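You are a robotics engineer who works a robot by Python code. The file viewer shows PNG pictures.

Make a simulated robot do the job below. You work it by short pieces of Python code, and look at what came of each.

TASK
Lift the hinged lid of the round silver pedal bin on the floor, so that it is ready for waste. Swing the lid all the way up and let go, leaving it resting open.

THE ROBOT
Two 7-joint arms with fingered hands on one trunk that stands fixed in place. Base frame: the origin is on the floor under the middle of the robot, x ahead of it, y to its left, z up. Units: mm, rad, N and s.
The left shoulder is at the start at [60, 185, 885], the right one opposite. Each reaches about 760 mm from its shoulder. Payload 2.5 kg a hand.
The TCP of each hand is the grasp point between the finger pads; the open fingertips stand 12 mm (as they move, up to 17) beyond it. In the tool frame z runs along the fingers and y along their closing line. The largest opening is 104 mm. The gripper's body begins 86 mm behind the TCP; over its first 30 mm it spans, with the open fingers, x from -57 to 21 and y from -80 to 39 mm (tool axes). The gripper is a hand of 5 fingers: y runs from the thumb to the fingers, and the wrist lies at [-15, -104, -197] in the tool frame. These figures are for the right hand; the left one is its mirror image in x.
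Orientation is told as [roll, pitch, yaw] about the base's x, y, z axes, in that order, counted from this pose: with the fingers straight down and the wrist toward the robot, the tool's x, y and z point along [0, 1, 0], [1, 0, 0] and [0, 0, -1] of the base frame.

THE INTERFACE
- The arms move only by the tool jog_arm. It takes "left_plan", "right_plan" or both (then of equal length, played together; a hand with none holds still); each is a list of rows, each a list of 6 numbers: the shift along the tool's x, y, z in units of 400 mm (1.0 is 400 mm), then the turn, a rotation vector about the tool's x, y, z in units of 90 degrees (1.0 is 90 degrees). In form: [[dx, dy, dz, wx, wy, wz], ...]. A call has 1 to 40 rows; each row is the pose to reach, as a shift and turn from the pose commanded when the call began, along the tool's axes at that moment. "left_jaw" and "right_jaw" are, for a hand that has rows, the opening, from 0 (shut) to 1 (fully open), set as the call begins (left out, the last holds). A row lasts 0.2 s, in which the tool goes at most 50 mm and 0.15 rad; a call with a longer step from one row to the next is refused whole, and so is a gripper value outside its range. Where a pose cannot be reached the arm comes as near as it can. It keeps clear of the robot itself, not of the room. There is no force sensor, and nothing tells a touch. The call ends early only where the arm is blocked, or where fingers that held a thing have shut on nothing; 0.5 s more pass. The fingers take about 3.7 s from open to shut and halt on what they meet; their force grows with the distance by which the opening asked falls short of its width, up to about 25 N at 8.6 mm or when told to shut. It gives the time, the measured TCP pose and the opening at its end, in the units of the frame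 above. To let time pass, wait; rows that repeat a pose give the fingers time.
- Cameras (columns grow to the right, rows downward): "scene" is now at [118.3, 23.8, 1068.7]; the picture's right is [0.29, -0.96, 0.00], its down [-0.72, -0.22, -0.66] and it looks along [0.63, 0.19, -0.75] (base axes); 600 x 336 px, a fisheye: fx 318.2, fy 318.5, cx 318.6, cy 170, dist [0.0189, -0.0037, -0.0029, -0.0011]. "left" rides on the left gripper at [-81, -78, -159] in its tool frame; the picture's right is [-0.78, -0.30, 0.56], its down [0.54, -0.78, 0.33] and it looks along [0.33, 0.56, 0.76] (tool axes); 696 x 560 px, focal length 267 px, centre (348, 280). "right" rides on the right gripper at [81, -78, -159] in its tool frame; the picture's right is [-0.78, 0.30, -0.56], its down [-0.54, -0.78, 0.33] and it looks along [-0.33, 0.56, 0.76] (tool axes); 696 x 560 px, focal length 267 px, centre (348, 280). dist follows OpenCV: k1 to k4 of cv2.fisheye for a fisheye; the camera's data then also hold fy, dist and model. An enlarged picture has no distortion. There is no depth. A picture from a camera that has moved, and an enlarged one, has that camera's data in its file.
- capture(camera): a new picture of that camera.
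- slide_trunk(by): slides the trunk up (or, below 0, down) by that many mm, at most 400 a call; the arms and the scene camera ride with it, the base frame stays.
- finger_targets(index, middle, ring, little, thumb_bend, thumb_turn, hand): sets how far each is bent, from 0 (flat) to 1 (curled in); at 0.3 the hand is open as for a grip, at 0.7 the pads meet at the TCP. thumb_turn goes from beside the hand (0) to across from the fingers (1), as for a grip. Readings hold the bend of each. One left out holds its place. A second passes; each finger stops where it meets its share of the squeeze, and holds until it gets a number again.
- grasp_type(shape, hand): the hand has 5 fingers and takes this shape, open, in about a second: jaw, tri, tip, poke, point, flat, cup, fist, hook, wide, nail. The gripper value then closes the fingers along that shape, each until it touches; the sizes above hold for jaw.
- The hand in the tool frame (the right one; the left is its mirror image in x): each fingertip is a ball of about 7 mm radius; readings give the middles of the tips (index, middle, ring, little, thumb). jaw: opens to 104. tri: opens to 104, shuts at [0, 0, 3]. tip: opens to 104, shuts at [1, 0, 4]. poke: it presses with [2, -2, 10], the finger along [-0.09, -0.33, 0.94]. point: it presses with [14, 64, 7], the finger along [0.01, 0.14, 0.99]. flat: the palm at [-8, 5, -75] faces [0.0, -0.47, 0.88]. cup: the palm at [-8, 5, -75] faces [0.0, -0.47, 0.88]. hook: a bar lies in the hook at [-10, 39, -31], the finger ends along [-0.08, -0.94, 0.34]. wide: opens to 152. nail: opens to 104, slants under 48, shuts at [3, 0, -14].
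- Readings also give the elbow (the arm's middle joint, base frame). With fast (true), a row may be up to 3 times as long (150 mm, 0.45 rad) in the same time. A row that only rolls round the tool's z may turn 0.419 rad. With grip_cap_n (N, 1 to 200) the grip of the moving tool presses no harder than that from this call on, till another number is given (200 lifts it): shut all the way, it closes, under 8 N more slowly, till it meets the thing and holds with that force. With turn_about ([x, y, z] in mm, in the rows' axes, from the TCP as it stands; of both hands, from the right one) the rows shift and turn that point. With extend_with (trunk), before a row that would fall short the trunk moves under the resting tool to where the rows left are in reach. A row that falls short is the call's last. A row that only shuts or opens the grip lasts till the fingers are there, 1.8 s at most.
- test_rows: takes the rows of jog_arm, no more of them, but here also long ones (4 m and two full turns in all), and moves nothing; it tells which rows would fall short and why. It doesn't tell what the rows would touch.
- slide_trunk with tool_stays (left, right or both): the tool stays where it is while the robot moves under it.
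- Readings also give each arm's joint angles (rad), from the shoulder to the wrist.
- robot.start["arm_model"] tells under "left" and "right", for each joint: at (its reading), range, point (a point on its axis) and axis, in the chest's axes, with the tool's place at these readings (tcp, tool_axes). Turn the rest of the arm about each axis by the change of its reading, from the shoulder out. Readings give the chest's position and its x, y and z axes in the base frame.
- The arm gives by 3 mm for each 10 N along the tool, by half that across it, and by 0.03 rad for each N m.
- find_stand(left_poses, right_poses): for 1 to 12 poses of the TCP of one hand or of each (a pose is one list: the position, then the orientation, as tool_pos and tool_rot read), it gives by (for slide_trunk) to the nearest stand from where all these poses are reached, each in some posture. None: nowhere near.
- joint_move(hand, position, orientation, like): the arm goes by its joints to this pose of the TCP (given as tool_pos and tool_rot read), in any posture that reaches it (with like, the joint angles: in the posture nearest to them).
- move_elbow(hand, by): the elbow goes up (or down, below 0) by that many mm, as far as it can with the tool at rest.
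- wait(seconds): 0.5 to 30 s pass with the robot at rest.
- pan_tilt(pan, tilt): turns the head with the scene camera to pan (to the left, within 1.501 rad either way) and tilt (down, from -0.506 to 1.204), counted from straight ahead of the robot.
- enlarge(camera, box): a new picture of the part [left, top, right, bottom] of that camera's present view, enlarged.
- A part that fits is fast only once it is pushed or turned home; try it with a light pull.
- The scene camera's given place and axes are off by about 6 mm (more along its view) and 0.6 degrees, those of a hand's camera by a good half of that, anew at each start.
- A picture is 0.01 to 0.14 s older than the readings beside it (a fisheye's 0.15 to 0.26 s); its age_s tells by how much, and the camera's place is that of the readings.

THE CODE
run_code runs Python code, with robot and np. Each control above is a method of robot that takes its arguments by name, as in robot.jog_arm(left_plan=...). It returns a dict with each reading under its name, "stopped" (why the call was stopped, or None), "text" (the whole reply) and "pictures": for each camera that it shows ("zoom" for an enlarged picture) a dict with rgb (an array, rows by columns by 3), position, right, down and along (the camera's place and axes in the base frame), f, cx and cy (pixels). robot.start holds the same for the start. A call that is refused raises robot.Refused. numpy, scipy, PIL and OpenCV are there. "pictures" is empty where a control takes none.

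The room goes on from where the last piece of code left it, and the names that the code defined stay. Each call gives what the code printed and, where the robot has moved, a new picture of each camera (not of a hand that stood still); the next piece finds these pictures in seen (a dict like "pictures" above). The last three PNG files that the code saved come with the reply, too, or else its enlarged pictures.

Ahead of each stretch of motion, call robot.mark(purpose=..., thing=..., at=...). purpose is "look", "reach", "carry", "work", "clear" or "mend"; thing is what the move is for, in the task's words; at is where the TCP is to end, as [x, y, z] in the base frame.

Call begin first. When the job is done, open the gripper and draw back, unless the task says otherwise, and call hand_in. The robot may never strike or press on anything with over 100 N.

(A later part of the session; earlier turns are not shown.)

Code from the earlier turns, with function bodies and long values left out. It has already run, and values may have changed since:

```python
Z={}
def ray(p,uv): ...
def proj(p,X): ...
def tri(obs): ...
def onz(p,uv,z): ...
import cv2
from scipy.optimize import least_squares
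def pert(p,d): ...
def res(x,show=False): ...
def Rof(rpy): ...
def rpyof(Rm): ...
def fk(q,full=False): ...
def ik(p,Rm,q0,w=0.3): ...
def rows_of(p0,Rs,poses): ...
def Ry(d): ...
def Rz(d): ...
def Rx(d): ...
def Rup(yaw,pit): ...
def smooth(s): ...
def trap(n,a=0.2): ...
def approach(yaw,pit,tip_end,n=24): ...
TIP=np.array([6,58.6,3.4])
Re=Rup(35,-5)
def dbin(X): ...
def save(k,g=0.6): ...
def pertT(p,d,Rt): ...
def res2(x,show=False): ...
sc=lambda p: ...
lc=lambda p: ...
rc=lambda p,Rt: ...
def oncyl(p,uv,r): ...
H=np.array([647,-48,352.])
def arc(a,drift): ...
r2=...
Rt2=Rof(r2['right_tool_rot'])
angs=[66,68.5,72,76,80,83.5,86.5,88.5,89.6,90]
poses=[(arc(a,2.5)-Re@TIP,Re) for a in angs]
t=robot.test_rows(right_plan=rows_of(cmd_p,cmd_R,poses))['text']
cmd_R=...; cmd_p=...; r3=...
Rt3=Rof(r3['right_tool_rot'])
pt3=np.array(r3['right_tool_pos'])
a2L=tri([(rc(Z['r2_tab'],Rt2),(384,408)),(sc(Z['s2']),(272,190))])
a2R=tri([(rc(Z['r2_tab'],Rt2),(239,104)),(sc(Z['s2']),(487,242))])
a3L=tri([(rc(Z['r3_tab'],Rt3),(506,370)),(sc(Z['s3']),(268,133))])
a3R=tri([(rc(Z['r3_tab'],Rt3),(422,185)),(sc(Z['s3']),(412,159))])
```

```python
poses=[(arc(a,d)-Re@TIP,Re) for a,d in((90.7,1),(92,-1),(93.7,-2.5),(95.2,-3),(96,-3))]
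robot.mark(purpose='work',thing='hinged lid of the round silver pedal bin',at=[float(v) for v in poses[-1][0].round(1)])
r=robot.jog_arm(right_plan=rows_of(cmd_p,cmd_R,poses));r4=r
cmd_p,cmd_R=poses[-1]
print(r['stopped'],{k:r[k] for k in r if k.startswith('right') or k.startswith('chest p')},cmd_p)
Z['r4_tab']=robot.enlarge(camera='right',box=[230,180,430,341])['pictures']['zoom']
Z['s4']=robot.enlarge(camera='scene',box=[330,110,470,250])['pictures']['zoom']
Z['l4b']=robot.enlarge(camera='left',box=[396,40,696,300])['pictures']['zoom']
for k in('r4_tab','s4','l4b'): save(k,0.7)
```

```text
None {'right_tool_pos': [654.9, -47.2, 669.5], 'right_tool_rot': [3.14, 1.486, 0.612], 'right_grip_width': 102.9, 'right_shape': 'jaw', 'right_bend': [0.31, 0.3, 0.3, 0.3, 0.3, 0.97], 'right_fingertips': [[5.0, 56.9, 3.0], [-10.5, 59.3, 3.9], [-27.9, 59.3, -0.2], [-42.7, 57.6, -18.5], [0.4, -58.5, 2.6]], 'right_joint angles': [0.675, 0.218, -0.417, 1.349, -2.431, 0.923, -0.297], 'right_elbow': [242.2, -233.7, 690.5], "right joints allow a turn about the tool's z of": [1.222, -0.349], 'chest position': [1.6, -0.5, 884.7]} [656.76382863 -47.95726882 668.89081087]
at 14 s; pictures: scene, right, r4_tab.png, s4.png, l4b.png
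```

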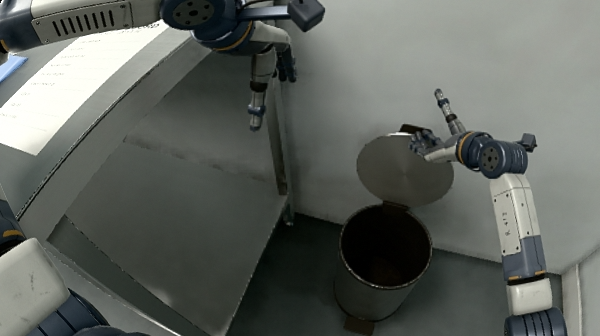

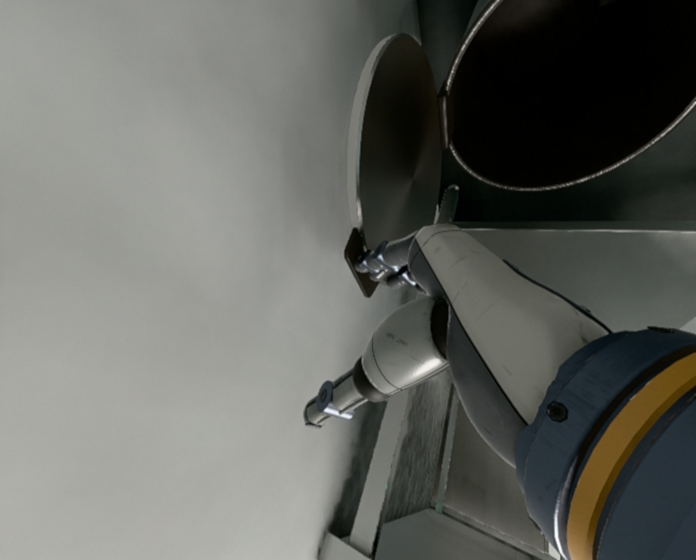

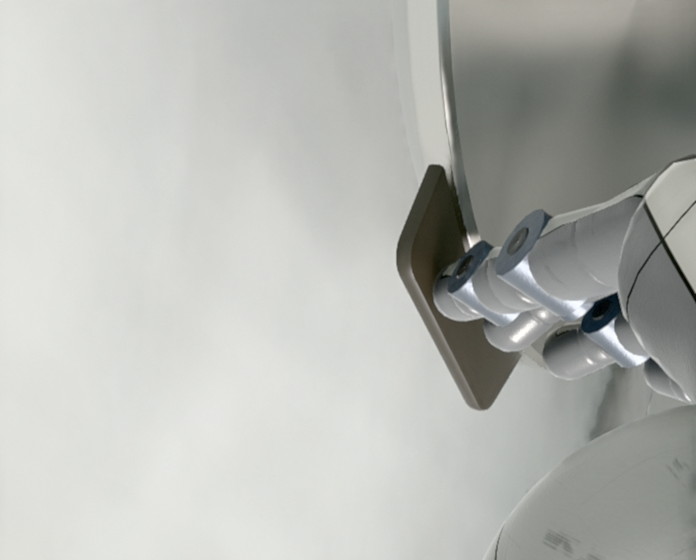

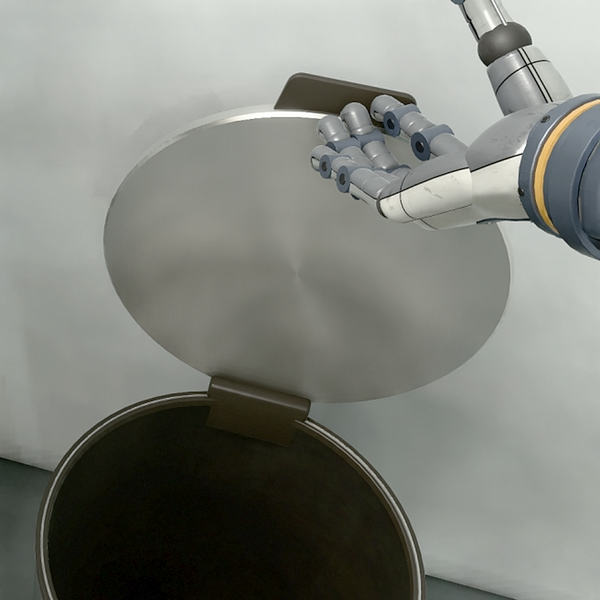

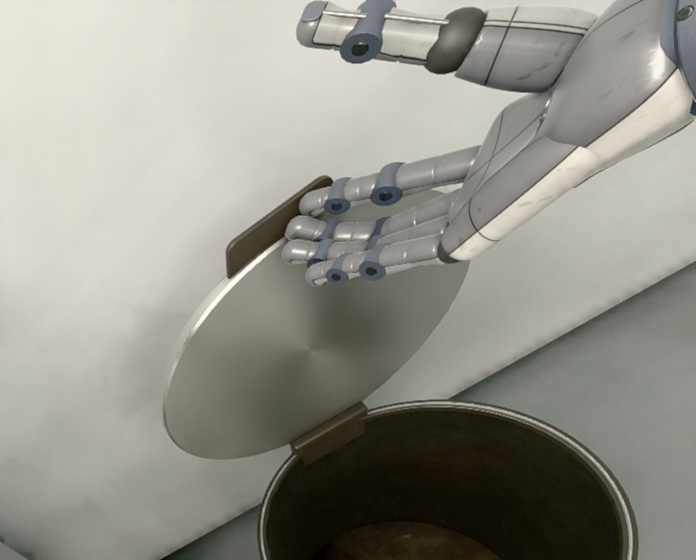

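```python
Rt4=Rof(r4['right_tool_rot']);pt4=np.array(r4['right_tool_pos'])
print('tip',pt4+Rt4@np.array(r4['right_fingertips'][0]),'cmd',arc(96,-3))
def lidang(p,uv,X0):
    Hh=np.array([648,0,352.])
    s=least_squares(lambda a:proj(p,Hh+Ry(a[0])@(np.array(X0)-Hh))-uv,[90.]);return s.x.round(2),s.fun.round(1)
X0=[404.6,8.4,352]
print('3',lidang(sc(Z['s3']),(268,133),X0),lidang(lc(Z['l3b']),(249,293),X0))
print('4',lidang(sc(Z['s4']),(274,109),X0),lidang(lc(Z['l4b']),(230,277),X0))
def shift(a,b,box):
    l,t,r_,bo=box
    A=cv2.GaussianBlur(cv2.cvtColor(a['rgb'],cv2.COLOR_RGB2GRAY).astype(np.float32),(0,0),1.2)[t:bo,l:r_];B=cv2.GaussianBlur(cv2.cvtColor(b['rgb'],cv2.COLOR_RGB2GRAY).astype(np.float32),(0,0),1.2)[t:bo,l:r_]
    W=np.eye(2,3,dtype=np.float32)
    cc,W=cv2.findTransformECC(A,B,W,cv2.MOTION_TRANSLATION,(3,100,1e-6),None,1)
    return W[:,2].round(2),round(cc,3)
Z['s4b']=robot.enlarge(camera='scene',box=[310,185,460,336])['pictures']['zoom']
Z['l4']=robot.enlarge(camera='left',box=[475,200,695,410])['pictures']['zoom']
print('scene rim',shift(Z['s3b'],Z['s4b'],(95,150,460,390)),'pedal',shift(Z['s3b'],Z['s4b'],(110,450,270,580)))
print('left rim',shift(Z['l3'],Z['l4'],(300,150,650,420)),'pedal',shift(Z['l3'],Z['l4'],(370,420,550,530)))
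Z['r4_z']=robot.enlarge(camera='right',box=[305,213,421,306])['pictures']['zoom']
save('r4_z',0.5)
```

```text
tip [664.16741177 -46.79808908 613.05920317] cmd [667.16348295 -48.         610.81013109]
3 (array([89.24]), array([-1. , -0.2])) (array([90.11]), array([-4.2,  4.3]))
4 (array([94.35]), array([-1.7, -0.4])) (array([95.44]), array([-3.3,  3.7]))
scene rim (array([-0.01, -0.09], dtype=float32), 1.0) pedal (array([-0.  , -0.08], dtype=float32), 1.0)
left rim (array([0.32, 0.51], dtype=float32), 0.998) pedal (array([0.46, 0.6 ], dtype=float32), 0.99)
at 14 s; pictures: r4_z.png
```

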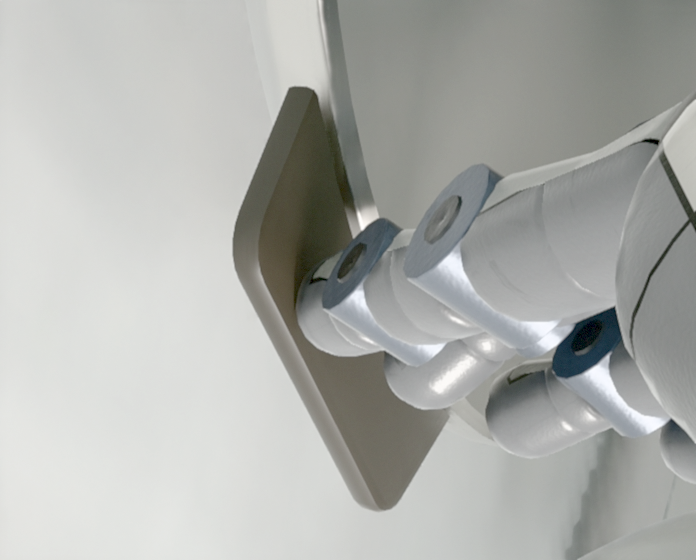

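```python
poses=[(arc(a,-3)-Re@TIP,Re) for a in(96.4,96.7)]
robot.mark(purpose='work',thing='hinged lid of the round silver pedal bin',at=[float(v) for v in poses[-1][0].round(1)])
r=robot.jog_arm(right_plan=rows_of(cmd_p,cmd_R,poses));r5=r
cmd_p,cmd_R=poses[-1]
print(r['stopped'],{k:r[k] for k in r if k.startswith('right') or k.startswith('chest p')},cmd_p)
Z['r5_z']=robot.enlarge(camera='right',box=[305,213,421,306])['pictures']['zoom']
Z['s5']=robot.enlarge(camera='scene',box=[330,110,470,250])['pictures']['zoom']
Z['l5b']=robot.enlarge(camera='left',box=[396,40,696,300])['pictures']['zoom']
for k in('r5_z','s5','l5b'): save(k,0.6)
print('scene tab',shift(Z['s4'],Z['s5'],(200,60,310,135)),'hinge',shift(Z['s4'],Z['s5'],(100,395,400,480)))
print('left tab',shift(Z['l4b'],Z['l5b'],(190,215,270,330)),'rim',shift(Z['l4b'],Z['l5b'],(380,390,650,550)))
```

```text
None {'right_tool_pos': [657.4, -47.1, 668.4], 'right_tool_rot': [-3.102, 1.489, 0.655], 'right_grip_width': 103.8, 'right_shape': 'jaw', 'right_bend': [0.3, 0.3, 0.3, 0.3, 0.3, 0.97], 'right_fingertips': [[4.9, 59.2, 3.3], [-10.5, 59.3, 3.9], [-27.9, 59.3, -0.2], [-42.7, 57.6, -18.5], [0.4, -58.5, 2.6]], 'right_joint angles': [0.695, 0.229, -0.442, 1.325, -2.41, 0.908, -0.29], 'right_elbow': [244.3, -239.2, 693.3], "right joints allow a turn about the tool's z of": [1.222, -0.349], 'chest position': [1.5, -0.5, 884.6]} [659.92420741 -47.95726882 668.6251585 ]
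scene tab (array([-0.22, -1.25], dtype=float32), 0.989) hinge (array([ 2.53, -0.44], dtype=float32), 0.994)
left tab (array([-1.25, -1.14], dtype=float32), 0.986) rim (array([ 4.67, -3.9 ], dtype=float32), 0.999)
at 14 s; pictures: scene, right, r5_z.png, s5.png, l5b.png
```

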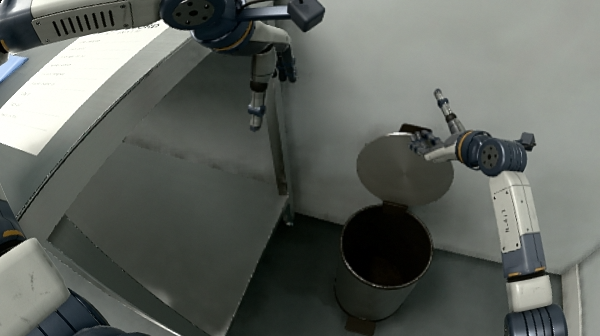

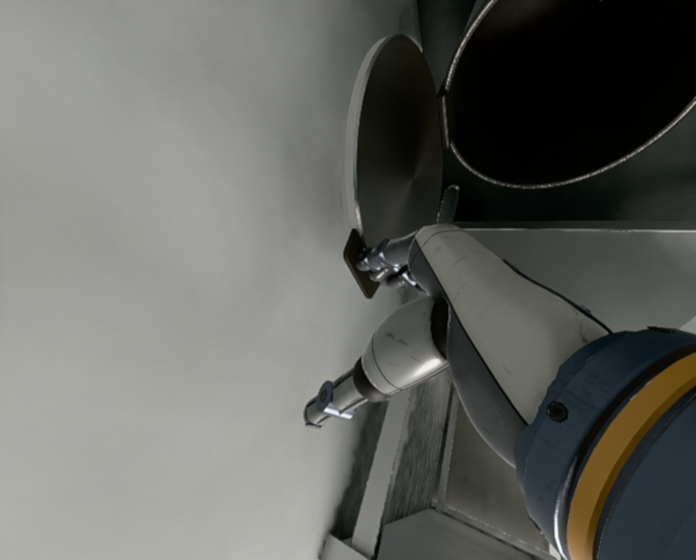

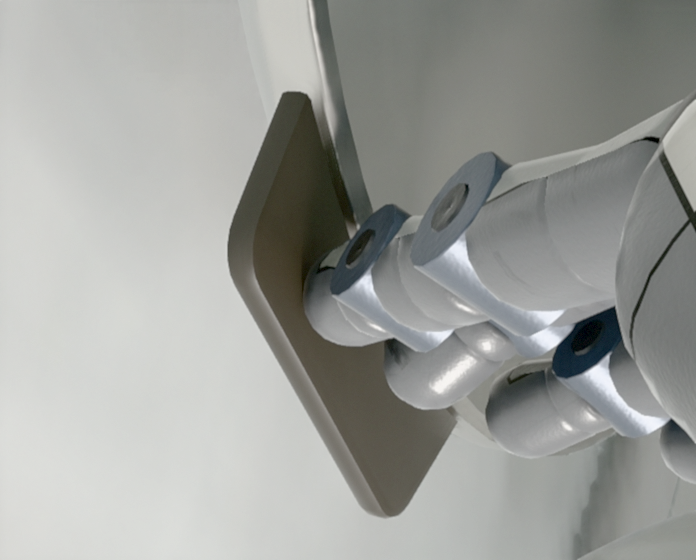

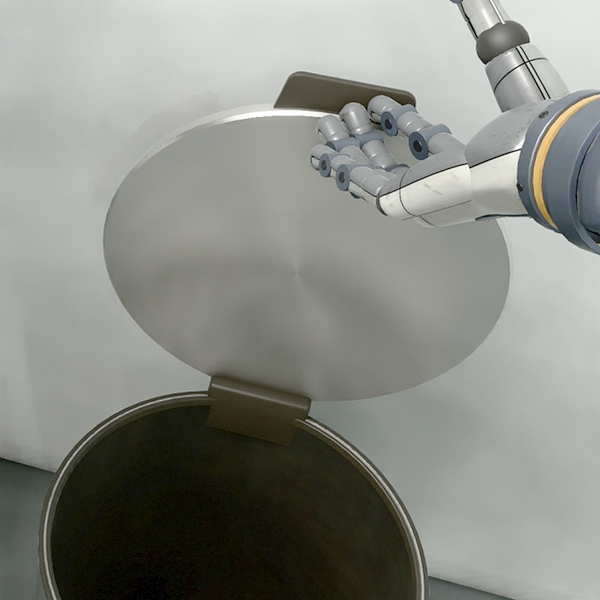

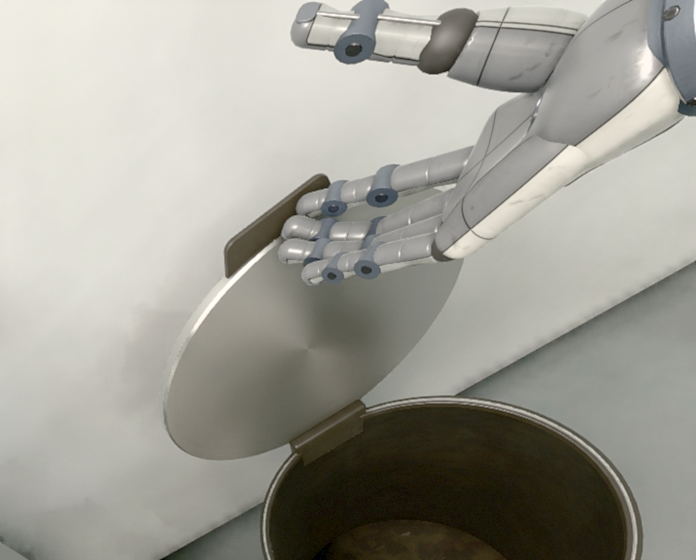

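```python
offs=[(-1.5,0,0),(-4,0,0),(-8,-0.5,0),(-15,-2,1),(-27,-7,3),(-45,-17,7),(-68,-32,12),(-91,-49,17),(-112,-66,22),(-128,-80,26),(-137,-87,29),(-140,-90,30)]
poses=[(cmd_p+np.array(o),Re) for o in offs]
t=robot.test_rows(right_plan=rows_of(cmd_p,cmd_R,poses))['text'];print(t)
if t.startswith('every row'):
    robot.mark(purpose='clear',thing='hinged lid of the round silver pedal bin',at=[float(v) for v in poses[-1][0].round(1)])
    r=robot.jog_arm(right_plan=rows_of(cmd_p,cmd_R,poses));r6=r
    cmd_p,cmd_R=poses[-1]
    print(r['stopped'],r['right_tool_pos'],r['right_grip_width'])
```

```text
every row is in reach
right fingertips at the last pose, as now bent (base frame): [[530.0, -137.0, 640.0], [522.0, -123.0, 640.0], [509.0, -111.0, 640.0], [484.0, -110.0, 640.0], [518.0, -139.0, 757.0]]
None [520.8, -137.2, 697.8] 103.7
at 17 s; pictures: scene, right
```

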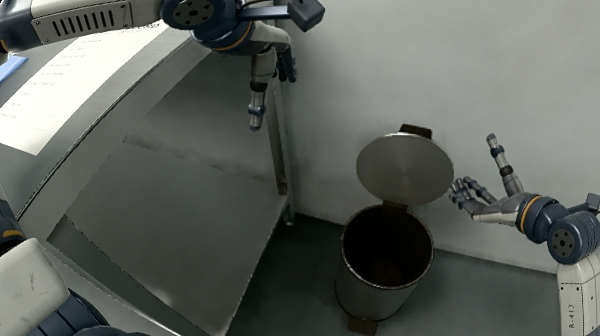

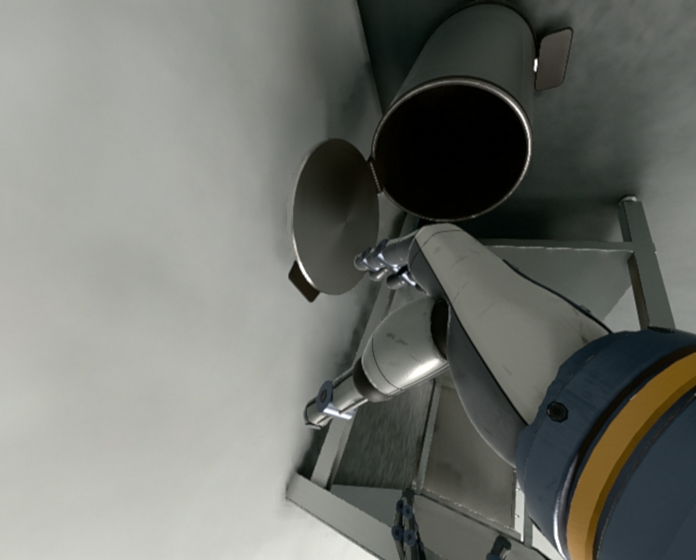

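```python
Z['s6']=robot.enlarge(camera='scene',box=[330,110,470,250])['pictures']['zoom']
robot.wait(seconds=1.5)
Z['s7']=robot.enlarge(camera='scene',box=[330,110,470,250])['pictures']['zoom']
Z['s7b']=robot.enlarge(camera='scene',box=[310,185,460,336])['pictures']['zoom']
Z['l7b']=robot.enlarge(camera='left',box=[396,40,696,300])['pictures']['zoom']
print('lid since pressed',shift(Z['s5'],Z['s7'],(200,60,310,135)),'lid during wait',shift(Z['s6'],Z['s7'],(200,60,310,135)))
try: print('pedal',shift(Z['s3b'],Z['s7b'],(110,450,270,580)),'rim',shift(Z['s3b'],Z['s7b'],(95,150,460,390)))
except Exception as e: print(e)
for k in('s7','s7b','l7b'): save(k,0.7)
```

```text
lid since pressed (array([-1.11,  1.56], dtype=float32), 0.996) lid during wait (array([-0.  , -0.09], dtype=float32), 0.999)
pedal (array([9.41, 2.37], dtype=float32), 0.974) rim (array([6.06, 1.06], dtype=float32), 0.998)
at 19 s; pictures: scene, s7.png, s7b.png, l7b.png
```

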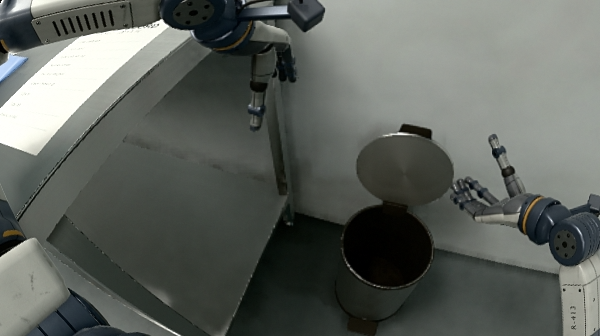

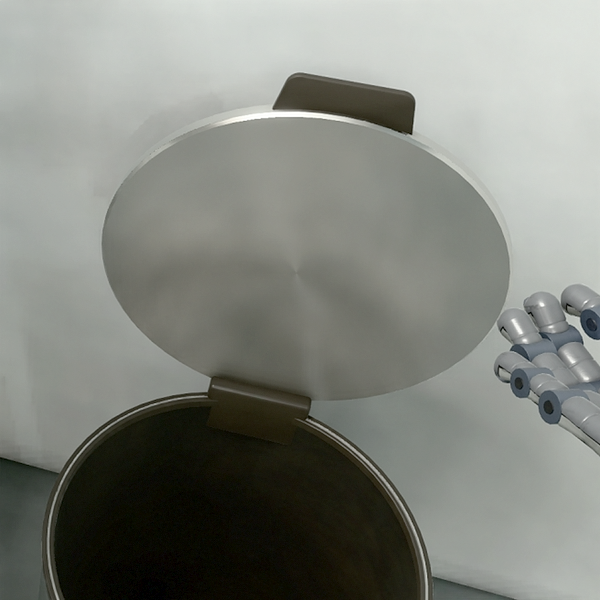

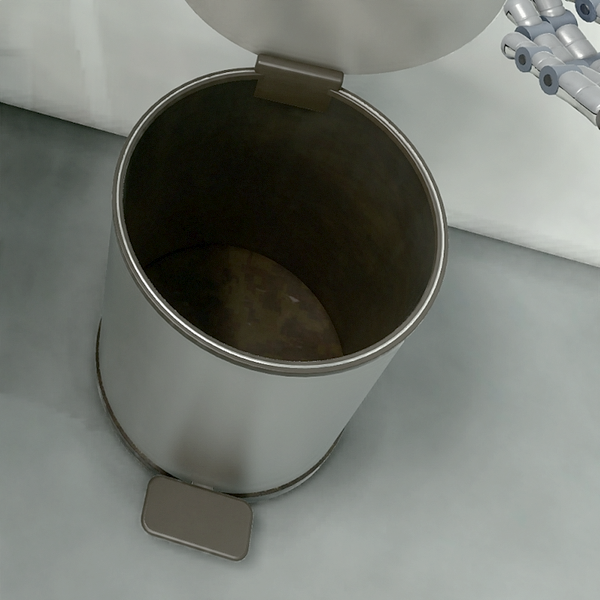

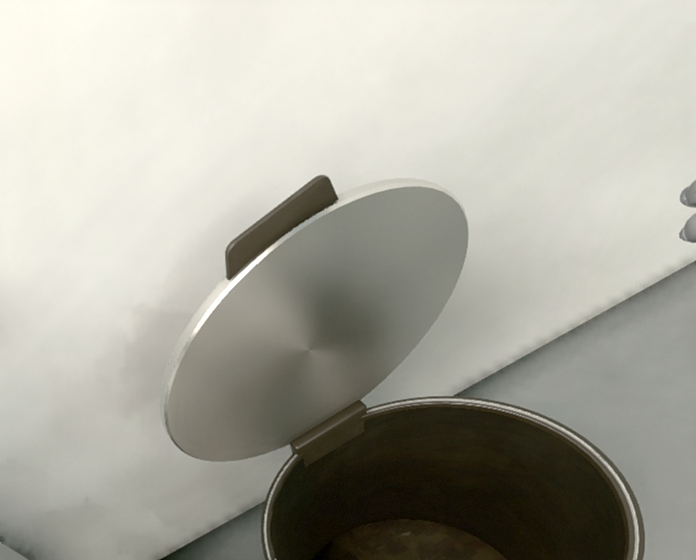

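Request:
hand_in()

```text
Handed in.
```

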